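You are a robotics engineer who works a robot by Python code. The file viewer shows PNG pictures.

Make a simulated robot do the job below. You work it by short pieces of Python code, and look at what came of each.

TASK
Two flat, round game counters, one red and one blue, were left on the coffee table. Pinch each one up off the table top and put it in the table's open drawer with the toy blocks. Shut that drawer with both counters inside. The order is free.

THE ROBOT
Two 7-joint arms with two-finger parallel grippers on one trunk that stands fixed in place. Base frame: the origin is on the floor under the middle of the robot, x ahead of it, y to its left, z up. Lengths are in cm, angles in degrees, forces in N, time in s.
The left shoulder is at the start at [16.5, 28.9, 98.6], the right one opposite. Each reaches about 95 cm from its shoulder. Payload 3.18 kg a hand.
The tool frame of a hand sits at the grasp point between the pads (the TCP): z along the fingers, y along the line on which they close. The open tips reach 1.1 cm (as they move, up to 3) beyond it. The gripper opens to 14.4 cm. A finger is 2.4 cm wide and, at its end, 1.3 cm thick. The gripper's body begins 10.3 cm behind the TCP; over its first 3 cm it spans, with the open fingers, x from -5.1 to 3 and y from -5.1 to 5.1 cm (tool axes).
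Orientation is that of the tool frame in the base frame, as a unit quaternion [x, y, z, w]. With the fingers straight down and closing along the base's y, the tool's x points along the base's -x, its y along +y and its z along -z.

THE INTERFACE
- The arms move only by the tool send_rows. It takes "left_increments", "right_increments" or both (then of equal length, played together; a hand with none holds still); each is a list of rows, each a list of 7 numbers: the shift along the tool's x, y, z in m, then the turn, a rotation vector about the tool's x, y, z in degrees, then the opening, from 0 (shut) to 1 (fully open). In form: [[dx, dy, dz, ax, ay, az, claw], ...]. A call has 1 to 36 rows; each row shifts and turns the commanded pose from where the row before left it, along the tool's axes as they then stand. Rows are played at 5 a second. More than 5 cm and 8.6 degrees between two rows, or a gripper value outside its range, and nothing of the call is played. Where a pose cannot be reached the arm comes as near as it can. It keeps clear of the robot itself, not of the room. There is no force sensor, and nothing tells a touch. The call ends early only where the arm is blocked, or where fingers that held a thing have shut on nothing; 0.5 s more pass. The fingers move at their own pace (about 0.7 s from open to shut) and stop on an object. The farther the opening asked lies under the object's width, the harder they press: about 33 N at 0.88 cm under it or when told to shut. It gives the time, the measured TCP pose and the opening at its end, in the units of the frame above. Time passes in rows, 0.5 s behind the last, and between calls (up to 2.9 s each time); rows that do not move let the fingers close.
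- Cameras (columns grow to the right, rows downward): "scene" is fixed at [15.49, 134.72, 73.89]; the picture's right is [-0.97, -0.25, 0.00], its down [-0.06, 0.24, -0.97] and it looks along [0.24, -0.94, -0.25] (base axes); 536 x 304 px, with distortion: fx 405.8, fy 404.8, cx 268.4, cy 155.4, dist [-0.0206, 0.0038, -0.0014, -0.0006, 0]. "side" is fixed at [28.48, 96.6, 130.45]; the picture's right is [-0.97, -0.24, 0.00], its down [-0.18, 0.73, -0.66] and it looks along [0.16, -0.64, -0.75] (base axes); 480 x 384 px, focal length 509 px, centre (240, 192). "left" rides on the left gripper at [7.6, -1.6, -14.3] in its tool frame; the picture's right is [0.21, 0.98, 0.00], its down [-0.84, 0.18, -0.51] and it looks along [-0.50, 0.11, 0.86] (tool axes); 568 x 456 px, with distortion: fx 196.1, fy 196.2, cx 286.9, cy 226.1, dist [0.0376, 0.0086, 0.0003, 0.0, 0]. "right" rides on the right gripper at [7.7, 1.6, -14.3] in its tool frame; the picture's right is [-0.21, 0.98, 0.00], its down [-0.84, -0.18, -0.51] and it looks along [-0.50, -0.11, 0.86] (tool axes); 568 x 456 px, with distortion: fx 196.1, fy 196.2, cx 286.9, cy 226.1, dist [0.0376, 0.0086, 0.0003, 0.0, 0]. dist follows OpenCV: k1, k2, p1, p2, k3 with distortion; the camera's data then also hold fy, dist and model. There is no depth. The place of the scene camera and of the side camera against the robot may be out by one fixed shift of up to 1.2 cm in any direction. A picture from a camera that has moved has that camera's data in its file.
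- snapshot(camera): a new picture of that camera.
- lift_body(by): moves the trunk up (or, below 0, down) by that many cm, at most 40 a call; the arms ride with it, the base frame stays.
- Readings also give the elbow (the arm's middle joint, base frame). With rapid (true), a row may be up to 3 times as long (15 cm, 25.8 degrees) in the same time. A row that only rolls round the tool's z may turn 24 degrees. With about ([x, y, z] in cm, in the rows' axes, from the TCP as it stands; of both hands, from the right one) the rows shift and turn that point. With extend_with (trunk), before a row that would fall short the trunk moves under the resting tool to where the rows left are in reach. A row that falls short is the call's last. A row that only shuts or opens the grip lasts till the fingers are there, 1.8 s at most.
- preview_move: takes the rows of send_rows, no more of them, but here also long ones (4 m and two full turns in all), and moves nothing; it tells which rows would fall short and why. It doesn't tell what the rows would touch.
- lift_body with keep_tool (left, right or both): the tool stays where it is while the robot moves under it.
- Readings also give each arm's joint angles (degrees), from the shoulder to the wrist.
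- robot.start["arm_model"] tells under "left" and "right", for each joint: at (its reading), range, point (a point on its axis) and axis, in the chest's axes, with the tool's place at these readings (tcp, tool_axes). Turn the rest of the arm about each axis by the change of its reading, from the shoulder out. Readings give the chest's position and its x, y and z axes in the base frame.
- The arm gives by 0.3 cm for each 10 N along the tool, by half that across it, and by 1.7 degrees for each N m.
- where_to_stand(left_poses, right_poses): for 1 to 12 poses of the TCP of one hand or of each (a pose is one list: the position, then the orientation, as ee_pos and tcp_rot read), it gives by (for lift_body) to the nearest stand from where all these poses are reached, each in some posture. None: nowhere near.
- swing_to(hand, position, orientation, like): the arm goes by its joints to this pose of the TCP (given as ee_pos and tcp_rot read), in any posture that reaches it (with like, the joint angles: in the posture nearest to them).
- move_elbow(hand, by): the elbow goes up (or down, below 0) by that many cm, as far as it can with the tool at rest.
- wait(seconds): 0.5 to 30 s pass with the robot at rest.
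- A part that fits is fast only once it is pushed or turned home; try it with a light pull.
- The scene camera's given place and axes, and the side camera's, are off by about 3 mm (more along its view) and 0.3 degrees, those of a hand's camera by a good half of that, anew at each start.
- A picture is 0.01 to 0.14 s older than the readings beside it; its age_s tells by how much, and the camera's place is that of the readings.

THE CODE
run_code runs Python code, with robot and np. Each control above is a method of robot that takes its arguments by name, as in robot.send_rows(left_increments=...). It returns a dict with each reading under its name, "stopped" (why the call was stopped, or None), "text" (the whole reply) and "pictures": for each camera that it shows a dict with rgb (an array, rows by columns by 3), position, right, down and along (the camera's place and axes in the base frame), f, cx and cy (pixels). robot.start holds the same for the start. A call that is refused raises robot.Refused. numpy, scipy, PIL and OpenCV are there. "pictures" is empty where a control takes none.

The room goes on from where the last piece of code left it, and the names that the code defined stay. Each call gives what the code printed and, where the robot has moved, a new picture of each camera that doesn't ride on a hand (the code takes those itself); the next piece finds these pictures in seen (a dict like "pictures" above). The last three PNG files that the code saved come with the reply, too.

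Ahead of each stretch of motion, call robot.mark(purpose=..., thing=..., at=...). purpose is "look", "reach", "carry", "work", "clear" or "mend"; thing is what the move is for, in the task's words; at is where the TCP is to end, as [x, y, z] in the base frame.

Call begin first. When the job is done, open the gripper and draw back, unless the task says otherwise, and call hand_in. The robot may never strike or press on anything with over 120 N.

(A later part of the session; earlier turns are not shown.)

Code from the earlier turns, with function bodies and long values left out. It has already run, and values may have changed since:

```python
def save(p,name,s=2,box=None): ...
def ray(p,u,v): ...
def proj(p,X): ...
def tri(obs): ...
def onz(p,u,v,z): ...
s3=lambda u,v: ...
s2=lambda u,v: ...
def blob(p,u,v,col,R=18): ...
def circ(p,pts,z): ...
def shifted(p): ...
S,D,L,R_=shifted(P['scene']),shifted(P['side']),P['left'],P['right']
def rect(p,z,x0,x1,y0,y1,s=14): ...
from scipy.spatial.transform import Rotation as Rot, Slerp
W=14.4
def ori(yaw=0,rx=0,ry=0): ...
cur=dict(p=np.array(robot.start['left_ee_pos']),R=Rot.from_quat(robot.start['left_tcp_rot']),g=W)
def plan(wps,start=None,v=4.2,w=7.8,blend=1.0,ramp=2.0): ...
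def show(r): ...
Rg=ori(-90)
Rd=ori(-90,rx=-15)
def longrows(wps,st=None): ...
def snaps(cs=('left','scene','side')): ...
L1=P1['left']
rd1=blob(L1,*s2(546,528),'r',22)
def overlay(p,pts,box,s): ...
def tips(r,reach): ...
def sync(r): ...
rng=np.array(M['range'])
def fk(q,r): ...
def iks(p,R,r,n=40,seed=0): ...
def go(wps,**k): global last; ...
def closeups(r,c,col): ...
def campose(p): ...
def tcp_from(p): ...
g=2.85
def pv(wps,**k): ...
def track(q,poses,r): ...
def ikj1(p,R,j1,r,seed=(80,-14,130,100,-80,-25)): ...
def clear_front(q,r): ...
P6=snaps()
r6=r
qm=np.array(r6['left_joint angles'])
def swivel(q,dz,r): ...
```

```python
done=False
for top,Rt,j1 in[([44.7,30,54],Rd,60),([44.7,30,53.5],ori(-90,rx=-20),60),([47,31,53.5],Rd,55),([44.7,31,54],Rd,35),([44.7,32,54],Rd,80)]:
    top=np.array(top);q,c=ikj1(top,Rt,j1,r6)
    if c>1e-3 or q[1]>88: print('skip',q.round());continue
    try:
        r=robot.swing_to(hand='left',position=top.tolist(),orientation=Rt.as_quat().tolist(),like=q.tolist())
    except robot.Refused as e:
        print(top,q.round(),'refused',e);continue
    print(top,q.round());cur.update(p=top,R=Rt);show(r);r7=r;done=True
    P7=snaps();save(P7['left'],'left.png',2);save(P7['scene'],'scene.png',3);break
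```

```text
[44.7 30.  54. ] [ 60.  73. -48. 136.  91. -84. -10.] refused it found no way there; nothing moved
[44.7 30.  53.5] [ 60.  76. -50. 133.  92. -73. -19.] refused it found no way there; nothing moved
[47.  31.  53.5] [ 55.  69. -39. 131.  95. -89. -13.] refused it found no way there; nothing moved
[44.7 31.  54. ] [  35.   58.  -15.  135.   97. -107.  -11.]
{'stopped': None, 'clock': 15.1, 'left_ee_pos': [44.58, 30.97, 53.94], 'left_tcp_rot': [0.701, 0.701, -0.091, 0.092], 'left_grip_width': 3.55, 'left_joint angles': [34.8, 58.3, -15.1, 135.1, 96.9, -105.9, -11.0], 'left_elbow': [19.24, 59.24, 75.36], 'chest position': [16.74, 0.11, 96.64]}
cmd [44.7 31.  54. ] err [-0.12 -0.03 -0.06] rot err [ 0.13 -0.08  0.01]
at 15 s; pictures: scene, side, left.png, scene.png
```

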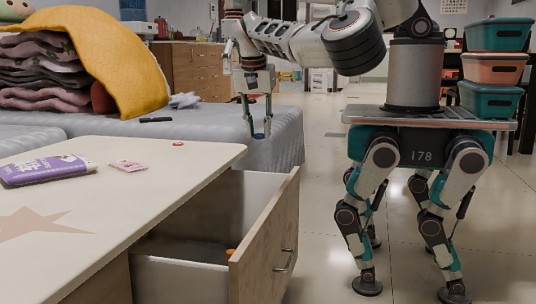

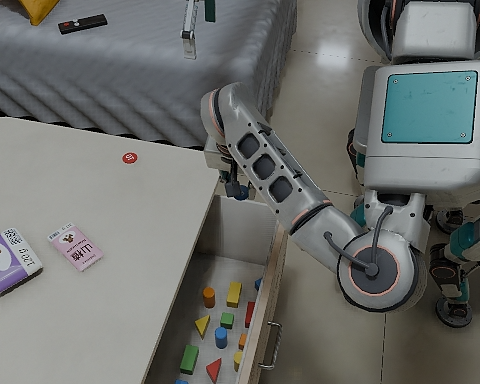

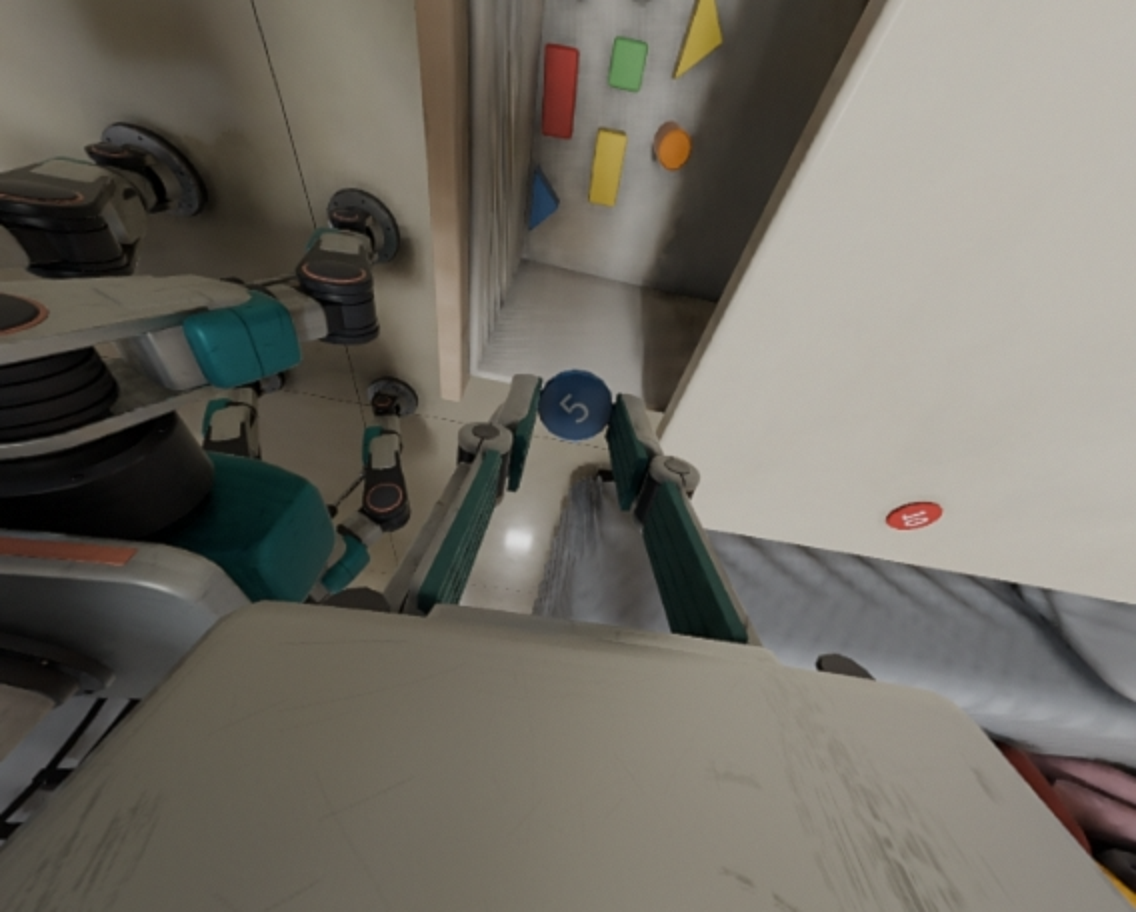

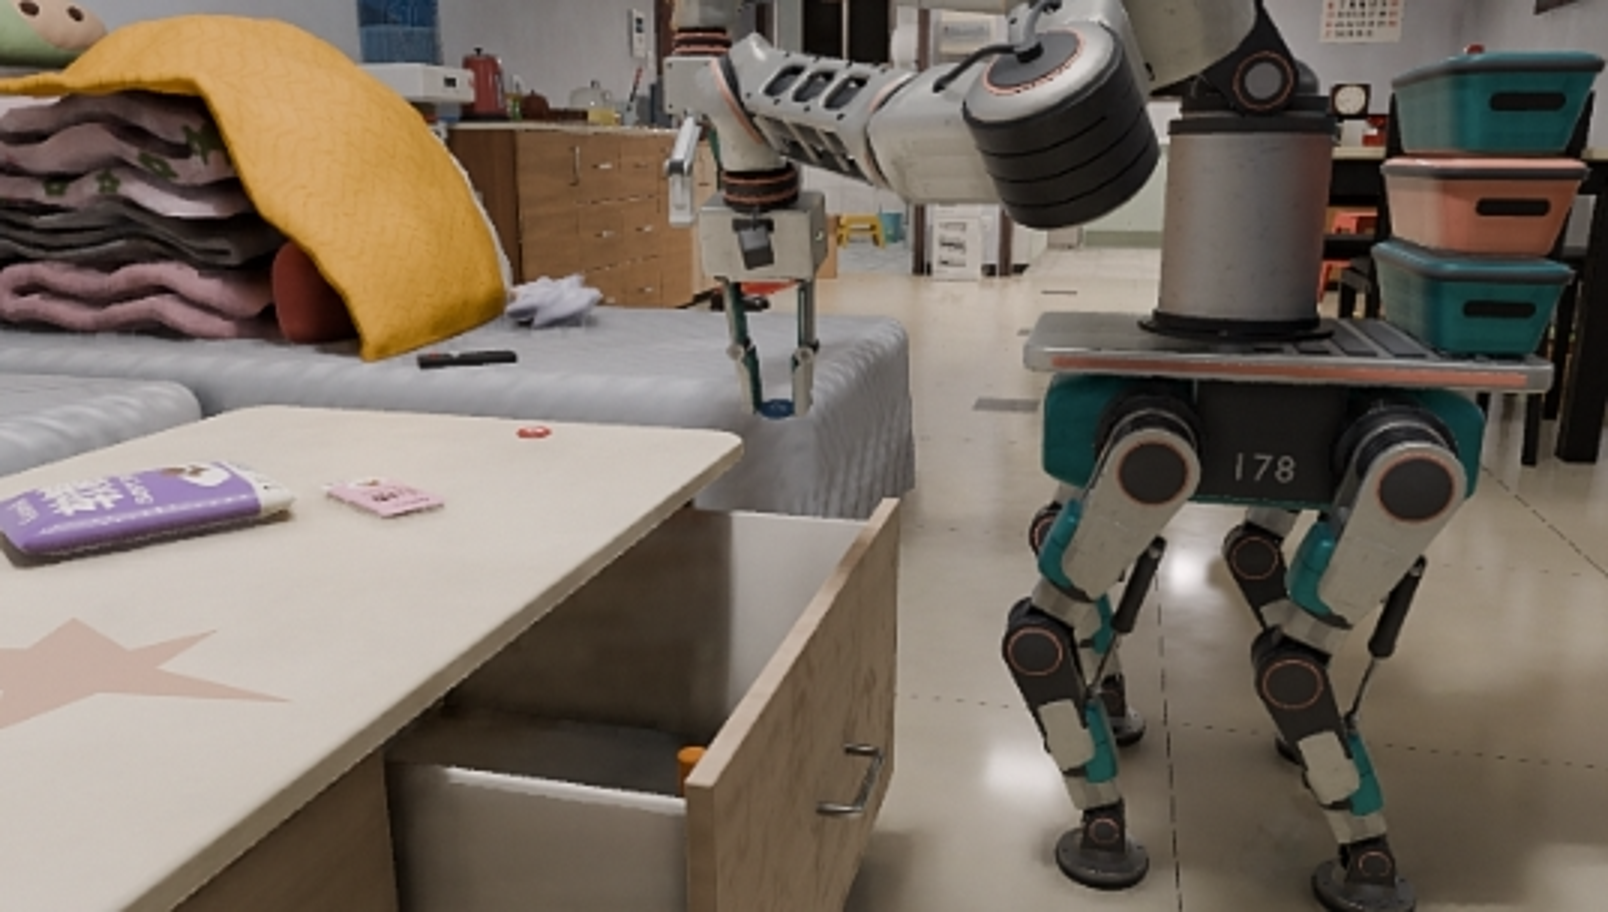

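```python
L6,L7=P6['left'],P7['left']
for z in(45.2,):
    print('table top edge L6',[onz(L6,*s2(u,v),z).round(1) for u,v in[(632,5),(592,180),(560,355)]])
    print('table top edge L7',[onz(L7,*s2(u,v),z).round(1) for u,v in[(885,5),(775,215),(670,418)]])
print('box inner edge L7',[onz(L7,*s2(u,v),38.6).round(1) for u,v in[(485,100),(482,360),(510,373)]],'L6',[onz(L6,*s2(u,v),38.6).round(1) for u,v in[(332,100),(386,377),(490,397)]])
print('front L7',[onz(L7,*s2(u,v),40.4).round(1) for u,v in[(422,100),(468,100),(441,400),(461,401)]],'L6',[onz(L6,*s2(u,v),40.4).round(1) for u,v in[(257,100),(295,100),(351,405),(369,406)]])
print('floor corner',tri([(L7,*s2(523,259)),(L6,*s2(460,267)),(L,*s2(378,165))]))
for z in(12,12.5,13,13.5): print(z,'floor/wall line',onz(L7,*s2(600,277),z).round(1),onz(L6,*s2(520,281),z).round(1),onz(L,*s2(381,240),z).round(1),onz(D,*s3(720,783),z).round(1))
print('yellow top',tri([(L7,*s2(608,169)),(L6,*s2(527,185)),(L,*s2(454,248)),(D,*s3(704,877))]))
print('yellow end',onz(L7,*s2(602,205),15.2).round(1),'tri tip',onz(L7,*s2(559,203),15.2).round(1))
print('yellow base near end (side)',[onz(D,*s3(697,921),z).round(1) for z in(12,12.5,13)],'top near end',onz(D,*s3(698,907),15.0).round(1))
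q7=np.array(r7['left_joint angles'])
for tilt,ry,x in[(15,0,44.7),(15,0,45.3),(20,0,45.3),(15,2,44.6)]:
    Rt=ori(-90,rx=-tilt,ry=ry)
    qq=track(q7,plan([([x,27,16.7],Rt,g)])[2],r7)[-1];print(qq.round(),clear_front(qq,r7),fk(qq,r7)[2][[3,5]].round(1))
    for dz in(3,6):print('   ',dz,swivel(qq,dz,r7).round(),clear_front(swivel(qq,dz,r7),r7))
_,_,pts,ax=fk(q7,r7)
S7=dict(P7['scene']);S7['position']=S['position']
pp=[pts[5]+ax[4]*t+np.array([0,0,dz]) for t in range(0,26,2) for dz in(0,-3,-4,-5)]+[pts[5]-ax[6]*t+np.array([dx,0,0]) for t in range(-2,16,2) for dx in(-5,0,4,5,6)]
save(overlay(S7,pp,(210,0,340,100),10),'a.png',1)
D7=dict(P7['side']);D7['position']=D['position']
save(overlay(D7,pp[52:]+pp[:52:4],(180,70,330,240),7),'b.png',1)
```

```text
table top edge L6 [array([52. , 46.5, 45.2]), array([51.8, 41.4, 45.2]), array([51.9, 32.2, 45.2])]
table top edge L7 [array([51.7, 44.2, 45.2]), array([51.7, 38.4, 45.2]), array([51.7, 26.4, 45.2])]
box inner edge L7 [array([37.5, 38.8, 38.6]), array([37.8, 23.4, 38.6]), array([40.1, 22.7, 38.6])] L6 [array([37.4, 40.4, 38.6]), array([37.4, 22.4, 38.6]), array([46.5, 22.4, 38.6])]
front L7 [array([34.9, 38.3, 40.4]), array([37.1, 38.8, 40.4]), array([34.9, 19.9, 40.4]), array([36.6, 20.2, 40.4])] L6 [array([34.6, 39.9, 40.4]), array([36.5, 40.3, 40.4]), array([34.8, 20. , 40.4]), array([36.3, 20.2, 40.4])]
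floor corner (array([37.89, 23.1 , 15.59]), [0.12, 0.27, 0.18])
12 floor/wall line [47.8 21.7 12. ] [45.1 21.8 12. ] [47.2 21.3 12. ] [46.8 21.4 12. ]
12.5 floor/wall line [47.7 21.9 12.5] [45.2 22.1 12.5] [47.1 21.5 12.5] [46.7 21.7 12.5]
13 floor/wall line [47.7 22.  13. ] [45.3 22.3 13. ] [47.1 21.7 13. ] [46.6 22.  13. ]
13.5 floor/wall line [47.6 22.2 13.5] [45.3 22.5 13.5] [47.  21.9 13.5] [46.5 22.4 13.5]
yellow top (array([45.36, 33.55, 15.97]), [0.22, 0.33, 0.4, 0.2])
yellow end [45.8 30.3 15.2] tri tip [41.1 29.5 15.2]
yellow base near end (side) [array([45.3, 35.6, 12. ]), array([45.2, 35.9, 12.5]), array([45.1, 36.1, 13. ])] top near end [45.1 35.9 15. ]
[ 37.  22. -27.  71.  56. -64. -63.] (np.float64(5.1), array([ 0.39,  0.62, -0.68])) [[18.7 41.3 61. ]
 [44.7 33.5 40.9]]
    3 [ 48.  33. -55.  71.  63. -51. -52.] (np.float64(6.3), array([ 0.54,  0.53, -0.66]))
    6 [ 62.  38. -82.  71.  67. -38. -43.] (np.float64(7.5), array([ 0.64,  0.44, -0.63]))
[ 38.  22. -27.  70.  56. -64. -63.] (np.float64(5.4), array([ 0.39,  0.62, -0.68])) [[19.2 41.2 60.9]
 [45.3 33.5 40.9]]
    3 [ 49.  33. -55.  70.  64. -51. -52.] (np.float64(6.7), array([ 0.53,  0.53, -0.66]))
    6 [ 63.  38. -82.  70.  68. -38. -43.] (np.float64(8.0), array([ 0.63,  0.45, -0.64]))
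[ 38.  22. -24.  68.  63. -64. -72.] (np.float64(4.9), array([ 0.27,  0.6 , -0.75])) [[19.2 41.2 60.9]
 [45.3 35.6 40.3]]
    3 [ 48.  33. -52.  68.  73. -49. -64.] (np.float64(6.3), array([ 0.39,  0.56, -0.74]))
    6 [ 62.  38. -80.  68.  80. -34. -58.] (np.float64(7.6), array([ 0.46,  0.52, -0.72]))
[ 38.  22. -28.  70.  57. -67. -62.] (np.float64(5.4), array([ 0.38,  0.61, -0.7 ])) [[19.4 41.2 60.9]
 [45.4 33.5 40.9]]
    3 [ 49.  33. -56.  70.  66. -53. -52.] (np.float64(6.8), array([ 0.51,  0.53, -0.68]))
    6 [ 63.  37. -82.  70.  71. -40. -44.] (np.float64(8.1), array([ 0.6 ,  0.46, -0.66]))
at 15 s; pictures: a.png, b.png
```

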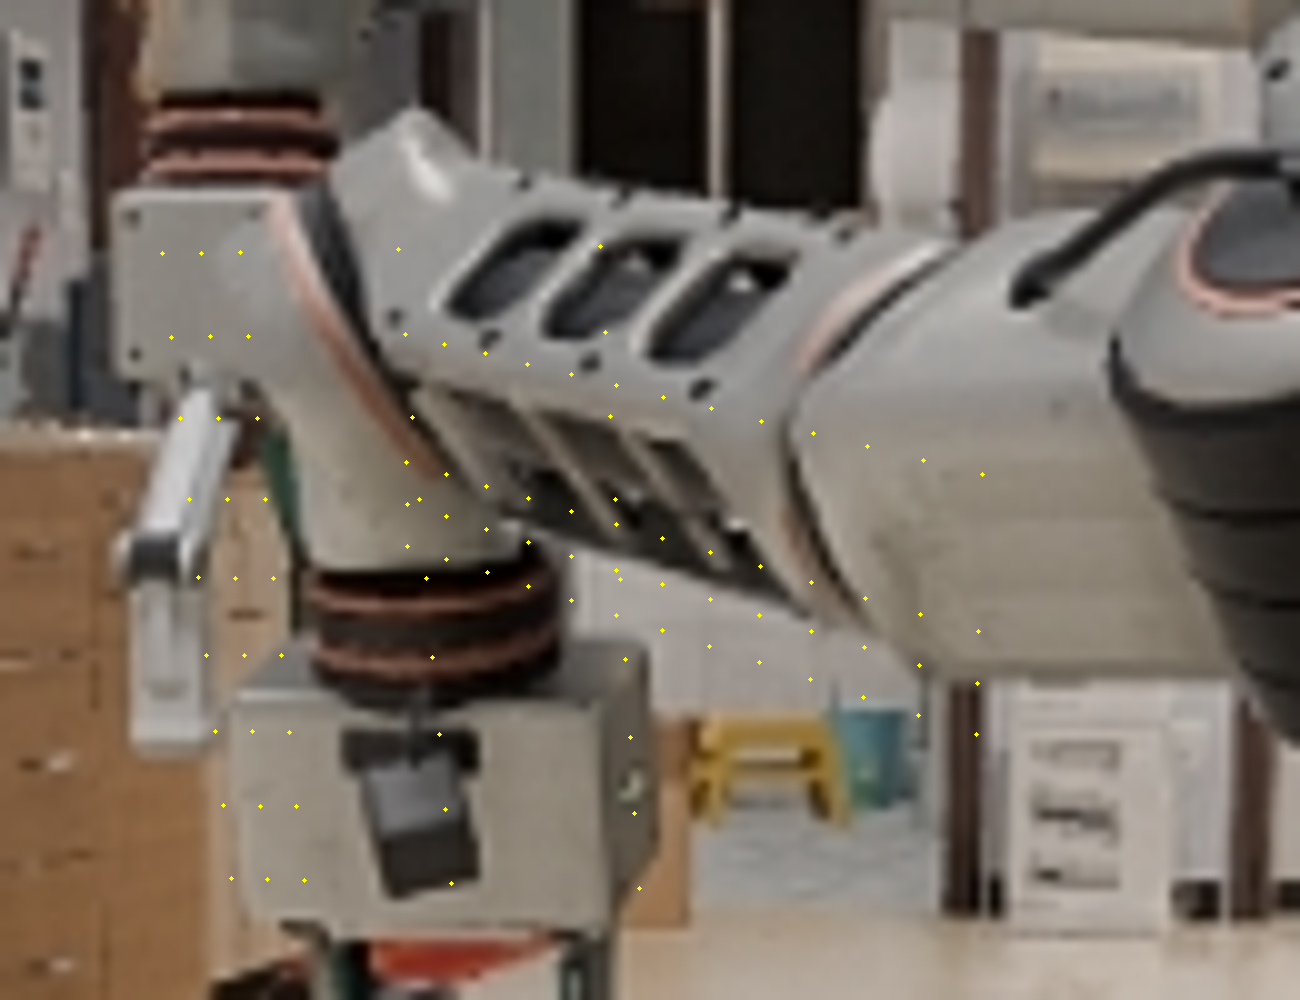

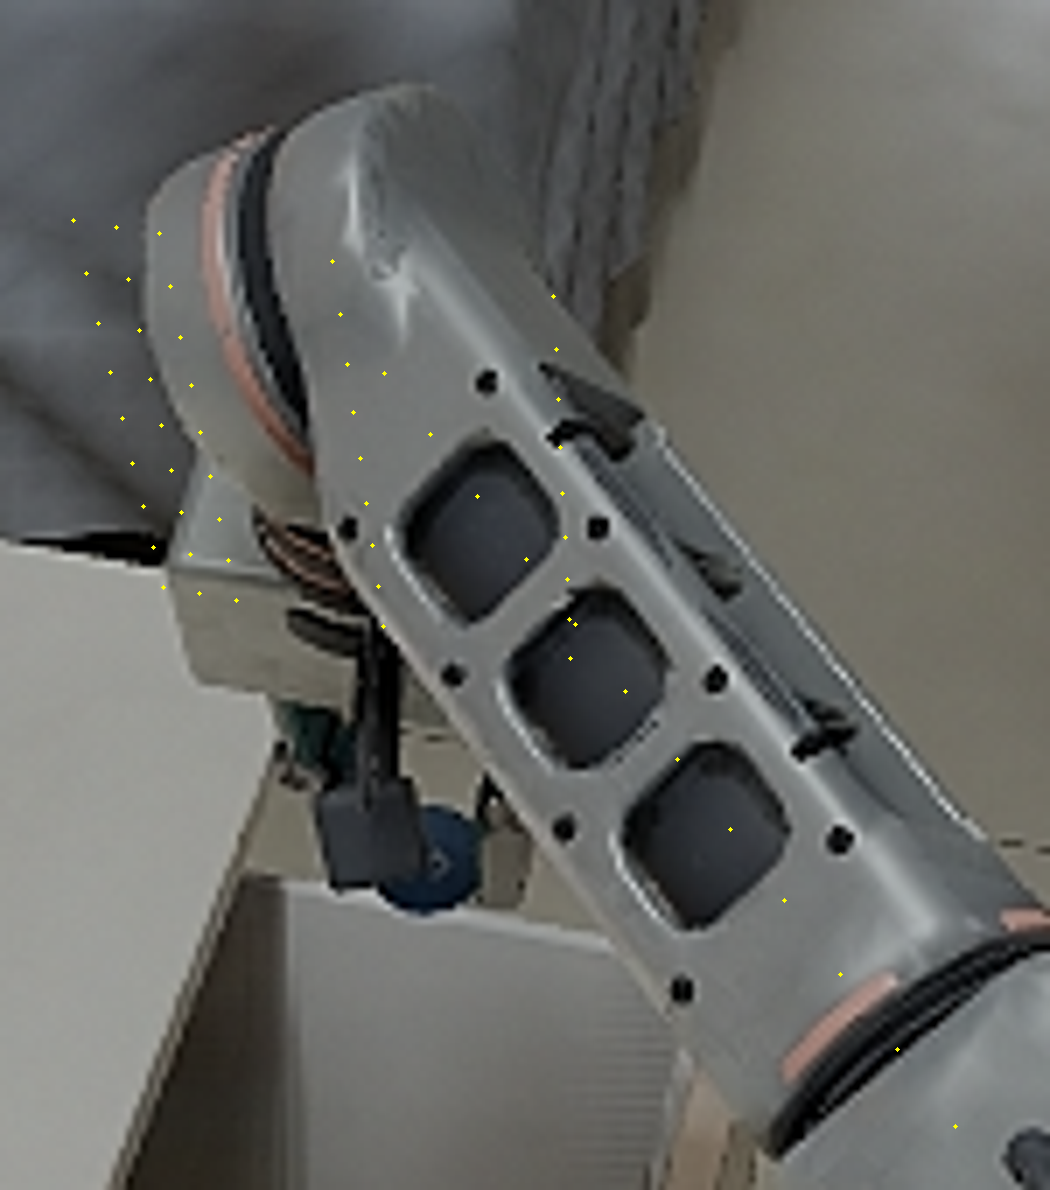

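```python
r=go([([45.0,28.5,38],Rd,g,3.8),([45.3,27.2,22],Rd,g,3.0)])
r8=r;P8=snaps();save(P8['left'],'left.png',2);save(P8['scene'],'scene.png',6,(180,80,380,260));save(P8['side'],'side.png',5,(150,130,370,350))
print(clear_front(r['left_joint angles'],r))
```

```text
12 rows
{'stopped': None, 'clock': 17.9, 'left_ee_pos': [45.19, 27.27, 22.18], 'left_tcp_rot': [0.701, 0.701, -0.091, 0.093], 'left_grip_width': 3.55, 'left_joint angles': [34.5, 27.1, -27.0, 84.4, 58.3, -72.7, -53.6], 'left_elbow': [17.18, 44.18, 61.78], "left joints allow a turn about the tool's z of": [130.0, -130.0], 'chest position': [16.76, 0.11, 96.61]}
cmd [45.3 27.2 22. ] err [-0.11  0.07  0.18] rot err [ 0.05 -0.16  0.02]
(np.float64(9.2), array([ 0.51,  0.55, -0.66]))
at 18 s; pictures: scene, side, left.png, scene.png, side.png
```

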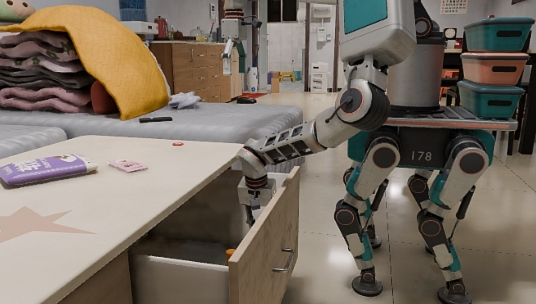

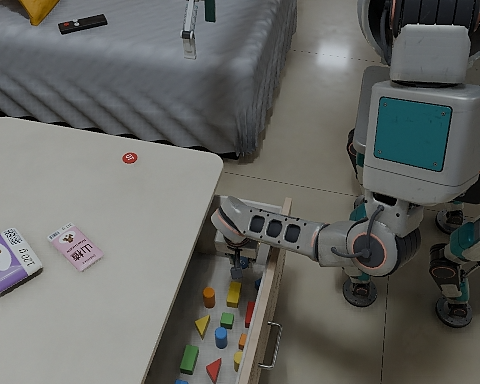

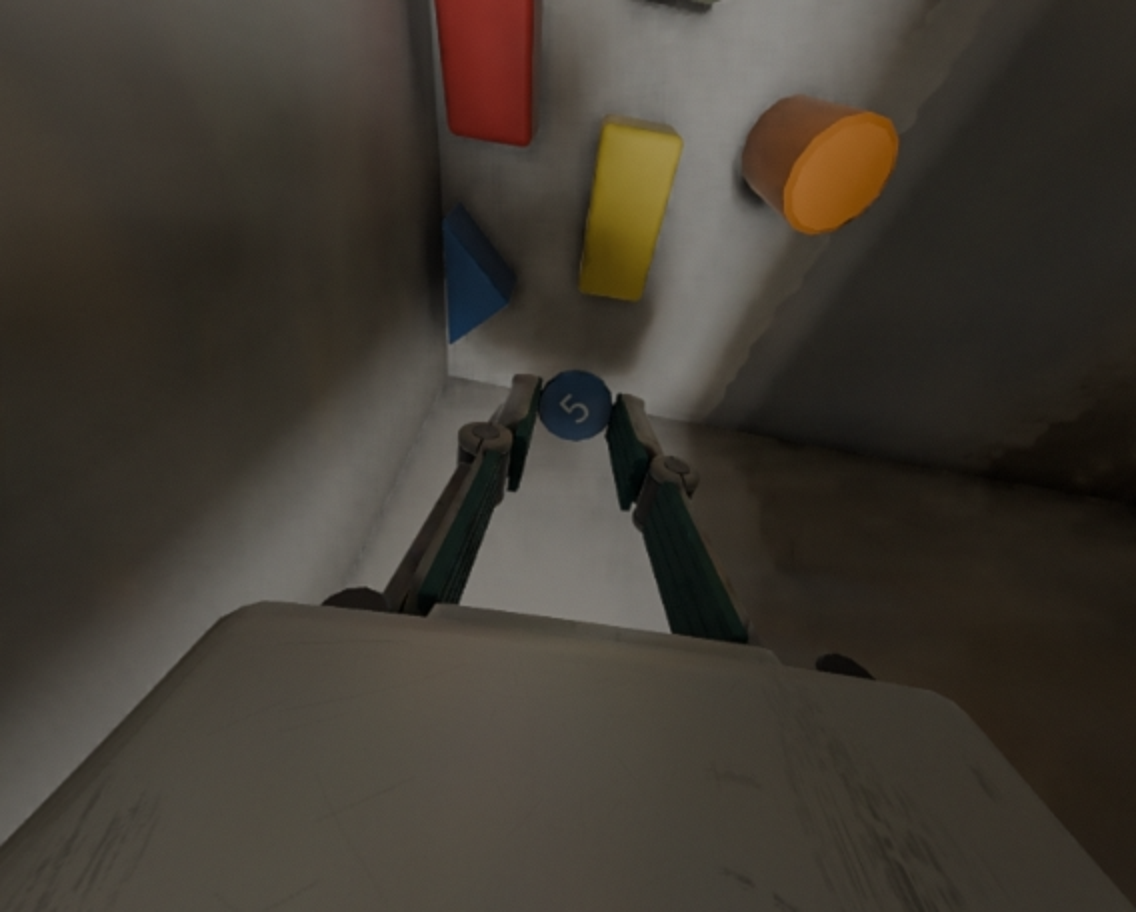

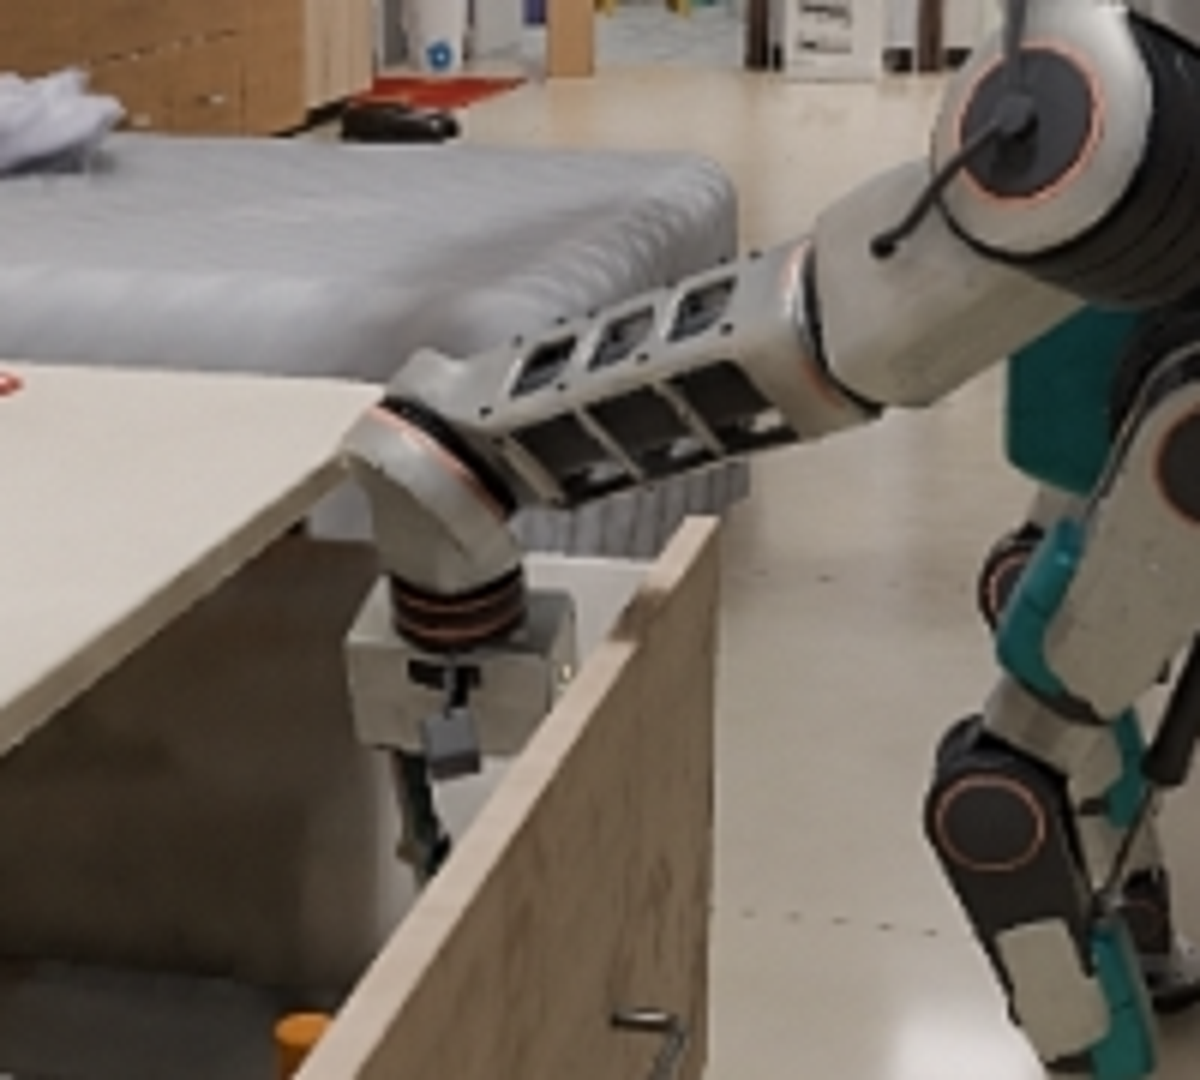

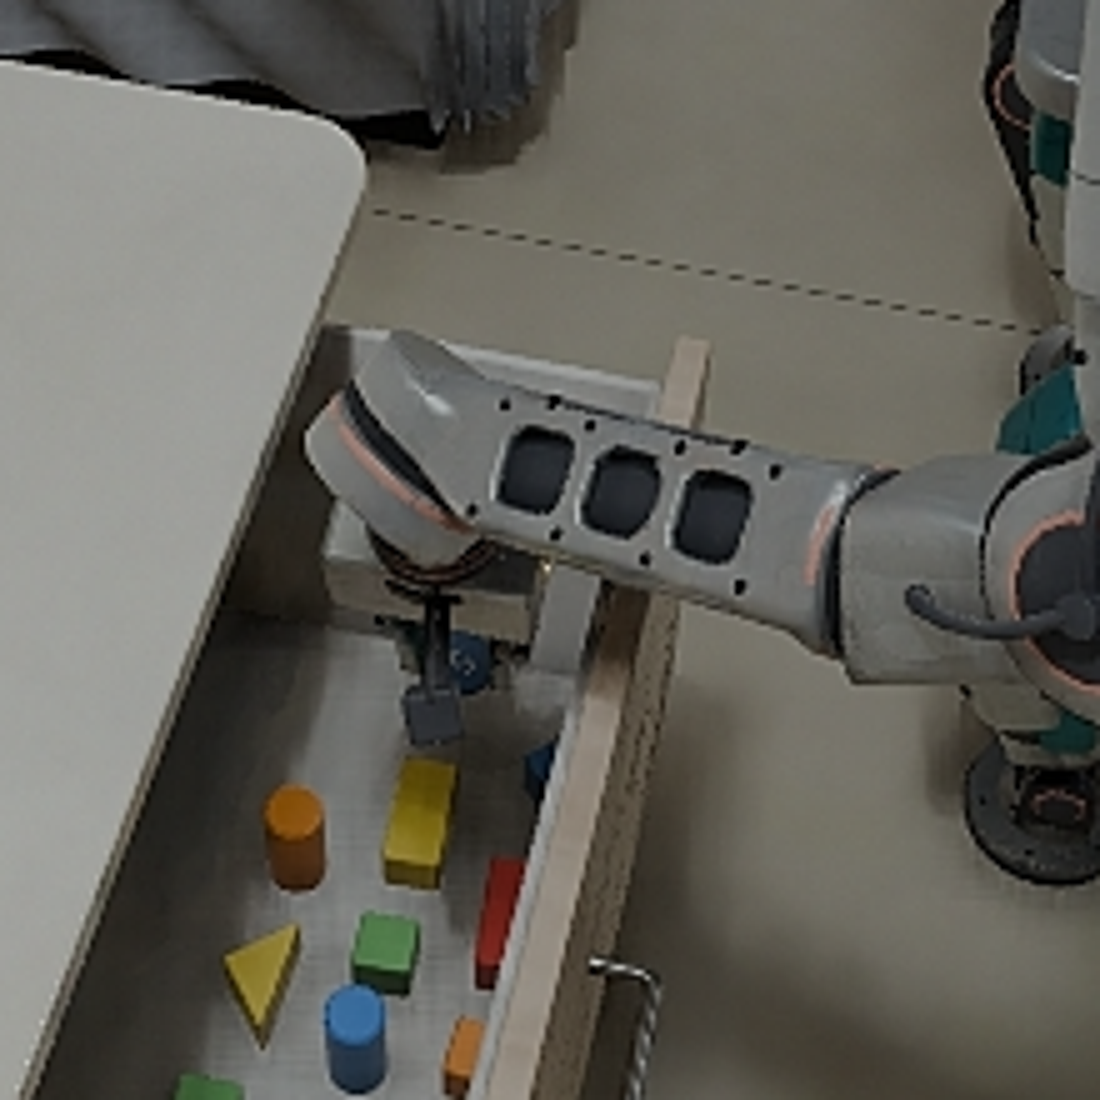

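```python
L8=P8['left']
print('floor corner',tri([(L8,*s2(447,376)),(L7,*s2(523,259)),(L6,*s2(460,267))]))
for z in(12,12.5,13,13.5,14): print(z,'floor/wall',onz(L8,*s2(447,376),z).round(1),onz(L8,*s2(690,421),z).round(1),onz(L7,*s2(600,277),z).round(1))
print('orange top',tri([(L8,*s2(841,173)),(L7,*s2(675,150)),(D,*s3(626,876)),(L,*s2(470,297)),(S,*s3(694,754))]))
print('yellow end',tri([(L8,*s2(609,296)),(L7,*s2(602,205)),(L6,*s2(527,217)),(D,*s3(708,847))]))
print('yellow other end',tri([(L8,*s2(645,129)),(L6,*s2(529,153)),(D,*s3(698,907))]),'base',tri([(L8,*s2(641,119)),(D,*s3(697,921))]))
print('tri tip',tri([(L8,*s2(510,299)),(L7,*s2(559,203)),(L6,*s2(487,217))]))
q8=np.array(r8['left_joint angles'])
for x,z,ry in[(47.5,17.0,-4),(47.5,17.5,-4),(43.9,17,4)]:
    Rt=ori(-90,rx=-13,ry=ry)
    qq=track(q8,plan([([x,27,z],Rt,g)])[2],r8)[-1];print(qq.round(),clear_front(qq,r8),fk(qq,r8)[2][5].round(1),'body',[(np.array([x,27,z])+Rt.apply(v)).round(1) for v in([-5.1,5.1,-10.3],[-5.1,-5.1,-10.3],[1.8,0,3])])
```

```text
floor corner (array([37.5 , 22.38, 13.54]), [0.05, 0.2, 0.19])
12 floor/wall [37.1 21.3 12. ] [54.3 21.5 12. ] [47.8 21.7 12. ]
12.5 floor/wall [37.2 21.6 12.5] [54.1 21.9 12.5] [47.7 21.9 12.5]
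13 floor/wall [37.4 22.  13. ] [53.8 22.3 13. ] [47.7 22.  13. ]
13.5 floor/wall [37.5 22.4 13.5] [53.6 22.6 13.5] [47.6 22.2 13.5]
14 floor/wall [37.7 22.8 14. ] [53.3 23.  14. ] [47.6 22.4 14. ]
orange top (array([51.14, 36.68, 18.73]), [0.26, 0.07, 0.17, 0.31, 0.2])
yellow end (array([45.7 , 30.66, 15.99]), [0.08, 0.14, 0.22, 0.16])
yellow other end (array([45.25, 36.5 , 15.97]), [0.2, 0.15, 0.31]) base (array([45.25, 36.48, 13.64]), [0.2, 0.2])
tri tip (array([41.3 , 29.93, 16.7 ]), [0.15, 0.15, 0.17])
[ 39.  22. -29.  71.  51. -61. -61.] (np.float64(5.9), array([ 0.46,  0.63, -0.63])) [45.8 32.6 41.4] body [array([51.8, 24.3, 28.5]), array([41.6, 24.3, 27.8]), array([47.7, 28.1, 13.7])]
[ 38.  22. -29.  72.  51. -62. -61.] (np.float64(6.2), array([ 0.47,  0.62, -0.63])) [45.8 32.6 41.9] body [array([51.8, 24.3, 29. ]), array([41.6, 24.3, 28.3]), array([47.7, 28.1, 14.2])]
[ 39.  22. -29.  71.  56. -70. -57.] (np.float64(5.8), array([ 0.42,  0.6 , -0.68])) [45.6 32.6 41.4] body [array([49.8, 24.3, 27.8]), array([39.6, 24.3, 28.5]), array([43.7, 28.1, 13.7])]
at 18 s; pictures: none, as the robot has not moved
```

```python
robot.mark(purpose='carry',thing='blue counter',at=[47.6,27.1,17.0])
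Rb=ori(-90,rx=-13,ry=-4)
r=go([([47.6,27.1,17.0],Rb,g,1.6)])
if r['stopped'] is None and np.linalg.norm(np.array(r['left_ee_pos'])-cur['p'])<0.8:
    robot.mark(purpose='clear',thing='blue counter',at=[47.6,27.1,17.0])
    r=robot.send_rows(left_increments=[[0,0,0,0,0,0,3.8/W],[0,0,0,0,0,0,4.9/W]]);cur['g']=4.9;show(r)
r9=r;P9=snaps();save(P9['left'],'left.png',2);save(P9['scene'],'scene.png',6,(180,80,380,260));save(P9['side'],'side.png',5,(150,130,370,350))
```

```text
6 rows
{'stopped': None, 'clock': 19.6, 'left_ee_pos': [47.59, 27.03, 17.07], 'left_tcp_rot': [0.705, 0.699, -0.057, 0.105], 'left_grip_width': 3.55, 'left_joint angles': [38.9, 22.3, -29.0, 70.9, 51.6, -60.8, -61.7], 'left_elbow': [19.81, 41.31, 60.89], "left joints allow a turn about the tool's z of": [210.0, -110.0], 'chest position': [16.76, 0.11, 96.61]}
cmd [47.6 27.1 17. ] err [-0.01 -0.07  0.07] rot err [-0.16  0.08 -0.05]
{'stopped': None, 'clock': 20.4, 'left_ee_pos': [47.57, 27.01, 17.06], 'left_tcp_rot': [0.705, 0.699, -0.057, 0.105], 'left_grip_width': 4.83, 'left_joint angles': [38.8, 22.3, -29.0, 70.9, 51.5, -60.8, -61.7], 'left_elbow': [19.62, 40.94, 61.15], "left joints allow a turn about the tool's z of": [210.0, -110.0], 'chest position': [16.76, 0.11, 96.61]}
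cmd [47.6 27.1 17. ] err [-0.03 -0.09  0.06] rot err [-0.16  0.08 -0.05]
at 20 s; pictures: scene, side, left.png, scene.png, side.png
```

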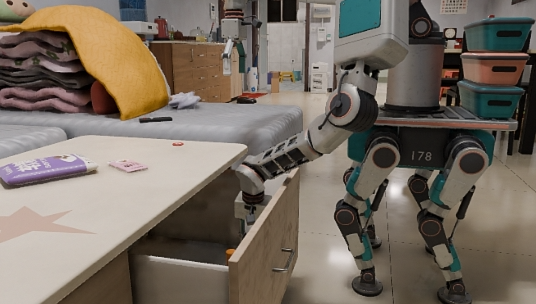

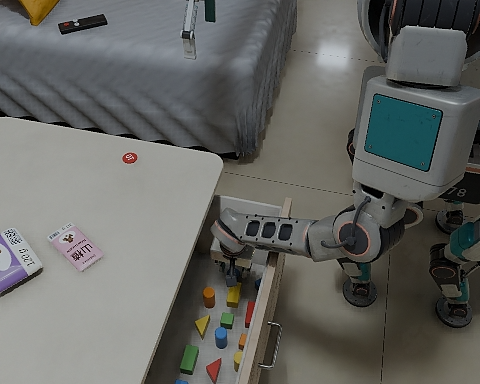

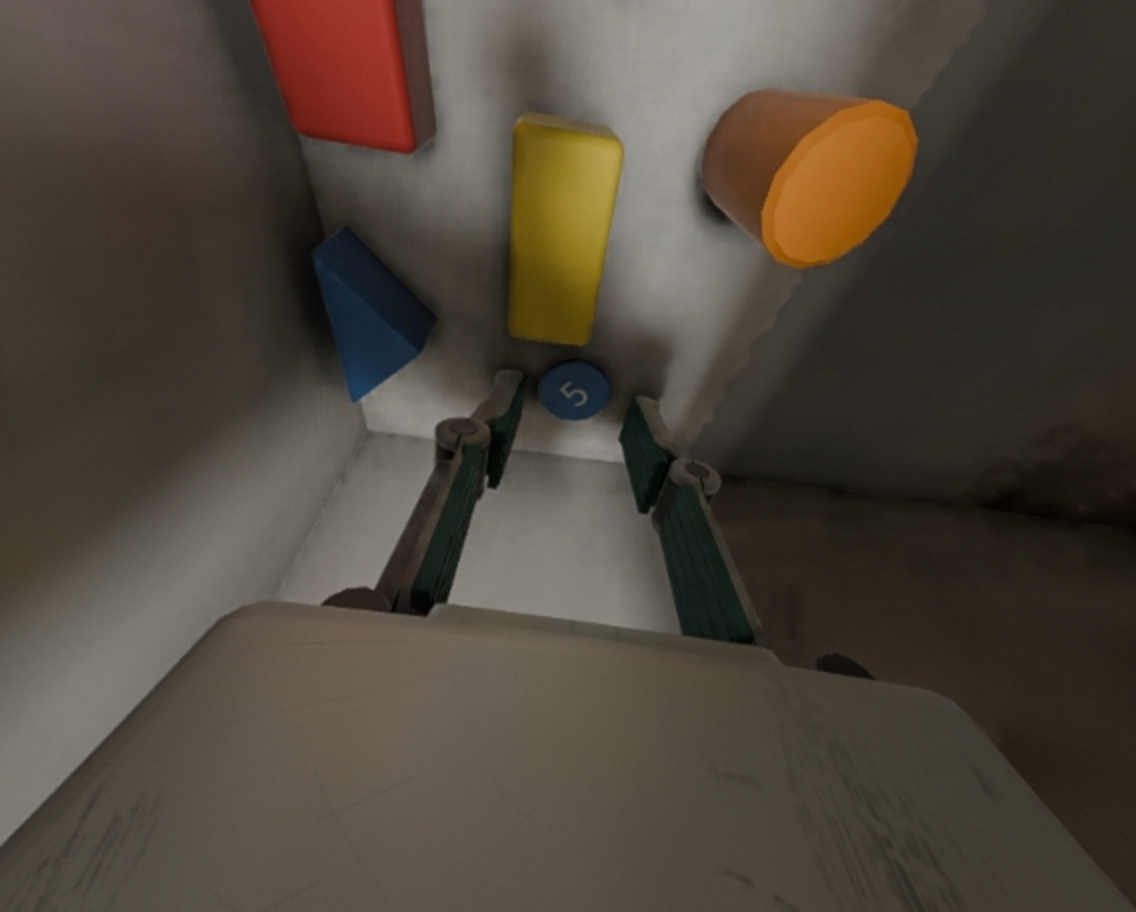

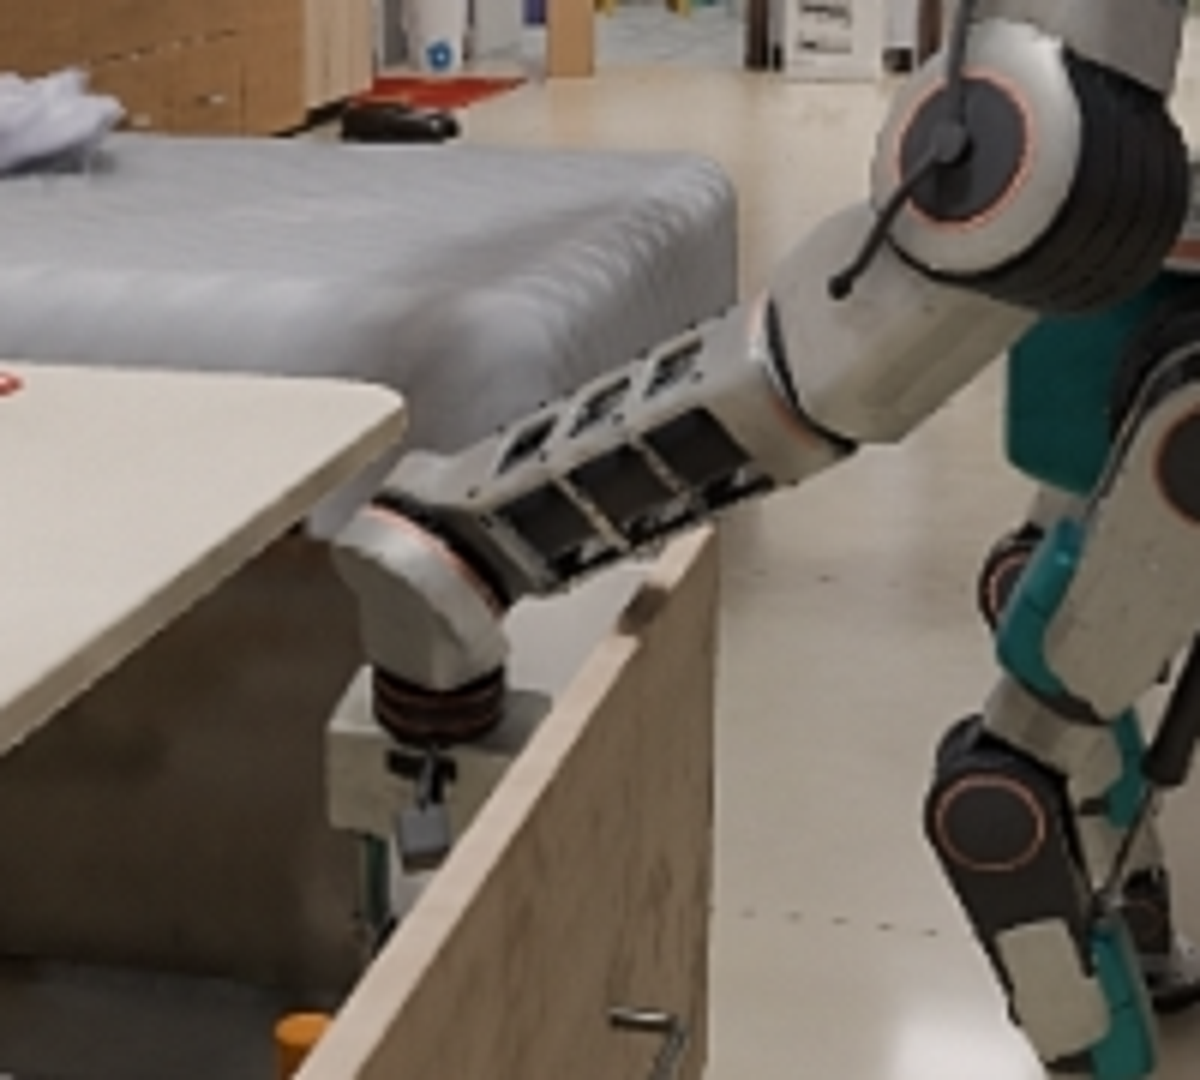

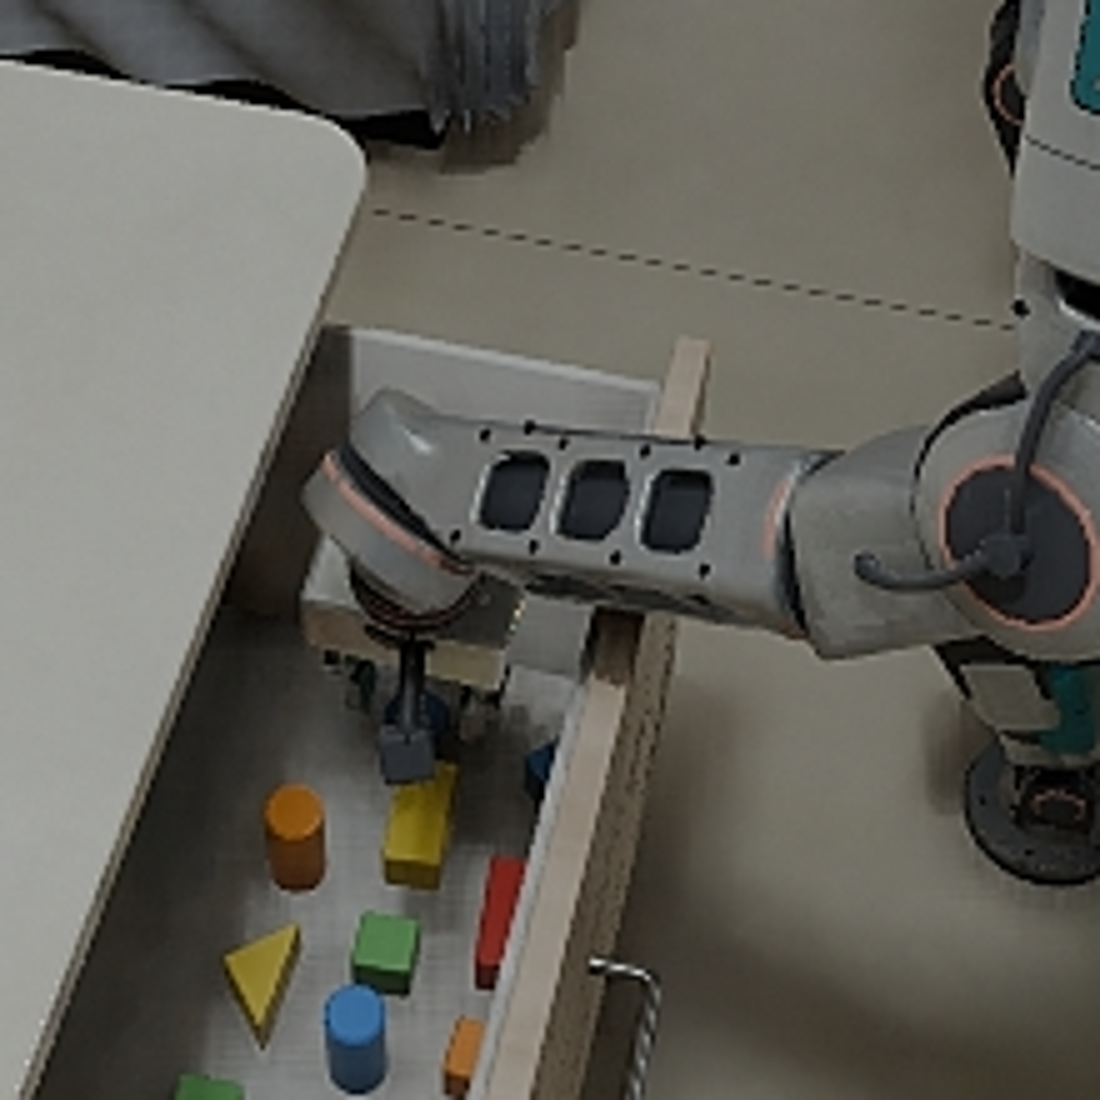

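```python
L9=P9['left'];print('blue now',circ(L9,blob(L9,*s2(574,390),'b',22)[1],13.6))
rd6=blob(L6,*s2(786,511),'r',20);rd7=blob(L7,*s2(914,515),'r',22)
print(tri([(L1,*rd1[0][0]),(L6,*rd6[0][0]),(L7,*rd7[0][0])]))
wps=[([47.0,27.2,19],ori(-90,rx=-13.5,ry=-3.5),4.9,1.8),([45.2,27.4,23],Rd,4.9,2.8),([44.9,28,38],Rd,4.9),([45.2,27,51.5],ori(-90,rx=-12),5.0),([50,25.5,55],ori(-90,rx=-9),5.0),([69,21.6,54.5],Rg,5.0),([73.9,21.15,51],Rg,5.0,2.8)]
rows,e,poses=plan(wps)
qs=track(r9['left_joint angles'],poses,r9)
for (p,R),q in zip(poses,qs): print(p.round(1),'body x max',max((p+R.apply([0,5.1,-d]))[0] for d in(10.3,17)).round(1),q.round(),fk(q,r9)[2][3].round())
print(robot.preview_move(left_increments=rows)['text'])
```

```text
blue now (array([47.66, 27.01]), np.float64(3.42), np.float64(0.025))
(array([73.89, 21.23, 45.11]), [0.11, 0.08, 0.09])
[47.5 27.1 17.4] body x max 51.9 [ 38.  23. -29.  72.  52. -62. -61.] [19. 42. 61.]
[47.  27.2 18.8] body x max 51.5 [ 37.  24. -28.  76.  53. -65. -59.] [19. 42. 61.]
[46.1 27.3 21. ] body x max 50.9 [ 35.  26. -28.  82.  56. -70. -55.] [18. 44. 62.]
[45.4 27.4 24.1] body x max 50.4 [ 34.  29. -27.  89.  59. -76. -50.] [17. 45. 63.]
[45.1 27.6 28. ] body x max 50.2 [ 32.  32. -25.  97.  62. -82. -45.] [16. 47. 64.]
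[45.  27.8 32.2] body x max 50.1 [ 31.  35. -24. 105.  66. -88. -39.] [16. 49. 65.]
[44.9 27.9 36.3] body x max 50.0 [ 31.  38. -23. 113.  70. -93. -32.] [16. 51. 66.]
[45.  27.8 40.5] body x max 50.1 [ 32.  41. -23. 119.  75. -99. -25.] [16. 52. 67.]
[45.  27.5 44.6] body x max 50.1 [  34.   44.  -23.  125.   80. -106.  -17.] [18. 53. 68.]
[45.2 27.2 48.7] body x max 50.3 [  38.   47.  -24.  131.   86. -112.   -8.] [20. 55. 69.]
[46.7 26.6 52.1] body x max 51.8 [  46.   48.  -28.  132.   94. -119.    1.] [23. 55. 70.]
[49.7 25.7 54.2] body x max 54.8 [  57.   46.  -33.  130.  100. -125.    8.] [28. 54. 71.]
[53.6 24.8 54.9] body x max 58.7 [  65.   42.  -37.  124.  103. -130.   11.] [32. 52. 71.]
[57.6 23.9 54.8] body x max 62.7 [  71.   38.  -40.  116.  103. -133.   11.] [35. 50. 71.]
[61.7 23.1 54.7] body x max 66.8 [  76.   33.  -42.  108.  102. -135.    9.] [38. 47. 71.]
[65.8 22.3 54.6] body x max 70.9 [  80.   28.  -43.   99.  100. -137.    7.] [41. 44. 71.]
[69.2 21.7 53.9] body x max 74.3 [  83.   23.  -43.   90.   96. -136.    2.] [43. 41. 71.]
[71.7 21.4 52.6] body x max 76.8 [  84.   20.  -41.   82.   90. -132.   -5.] [44. 39. 71.]
[73.4 21.2 51.4] body x max 78.5 [  85.   18.  -41.   77.   85. -129.  -10.] [44. 38. 72.]
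[73.9 21.2 51. ] body x max 79.0 [  85.   17.  -41.   75.   84. -127.  -12.] [45. 38. 72.]
every row is in reach
at 20 s; pictures: scene, side
```

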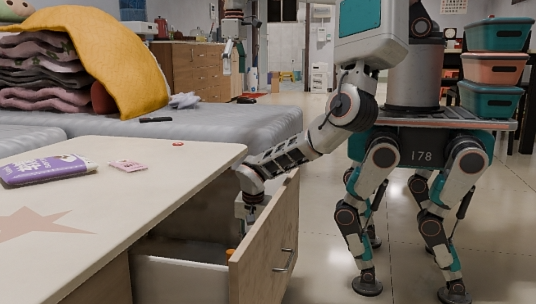

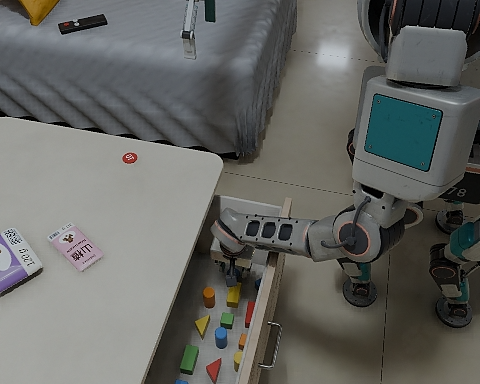

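```python
robot.mark(purpose='reach',thing='red counter',at=[73.9,21.15,48])
r=go(wps);r10=r
P10=closeups(r,[73.9,21.15,45.2],'r');Lx=P10['left'];print(tcp_from(Lx))
print(circ(Lx,blob(Lx,*proj(Lx,[73.9,21.2,45.3])[0],'r',24)[1],45.3))
```

```text
20 rows
{'stopped': None, 'clock': 25.0, 'left_ee_pos': [73.99, 21.22, 51.01], 'left_tcp_rot': [0.706, 0.708, -0.001, -0.001], 'left_grip_width': 4.83, 'left_joint angles': [85.6, 17.0, -41.1, 74.8, 84.4, -127.1, -12.0], 'left_elbow': [45.01, 37.29, 71.53], "left joints allow a turn about the tool's z of": [160.0, -210.0], 'chest position': [16.76, 0.11, 96.61]}
cmd [73.9  21.15 51.  ] err [0.09 0.07 0.01] rot err [-0.    0.16  0.16]
(array([73.94, 21.  , 51.04]), array([ 0.  ,  0.21, -0.  ]))
(array([73.87, 21.39]), np.float64(3.5), np.float64(0.02))
at 25 s; pictures: scene, side, a.png, b.png
```

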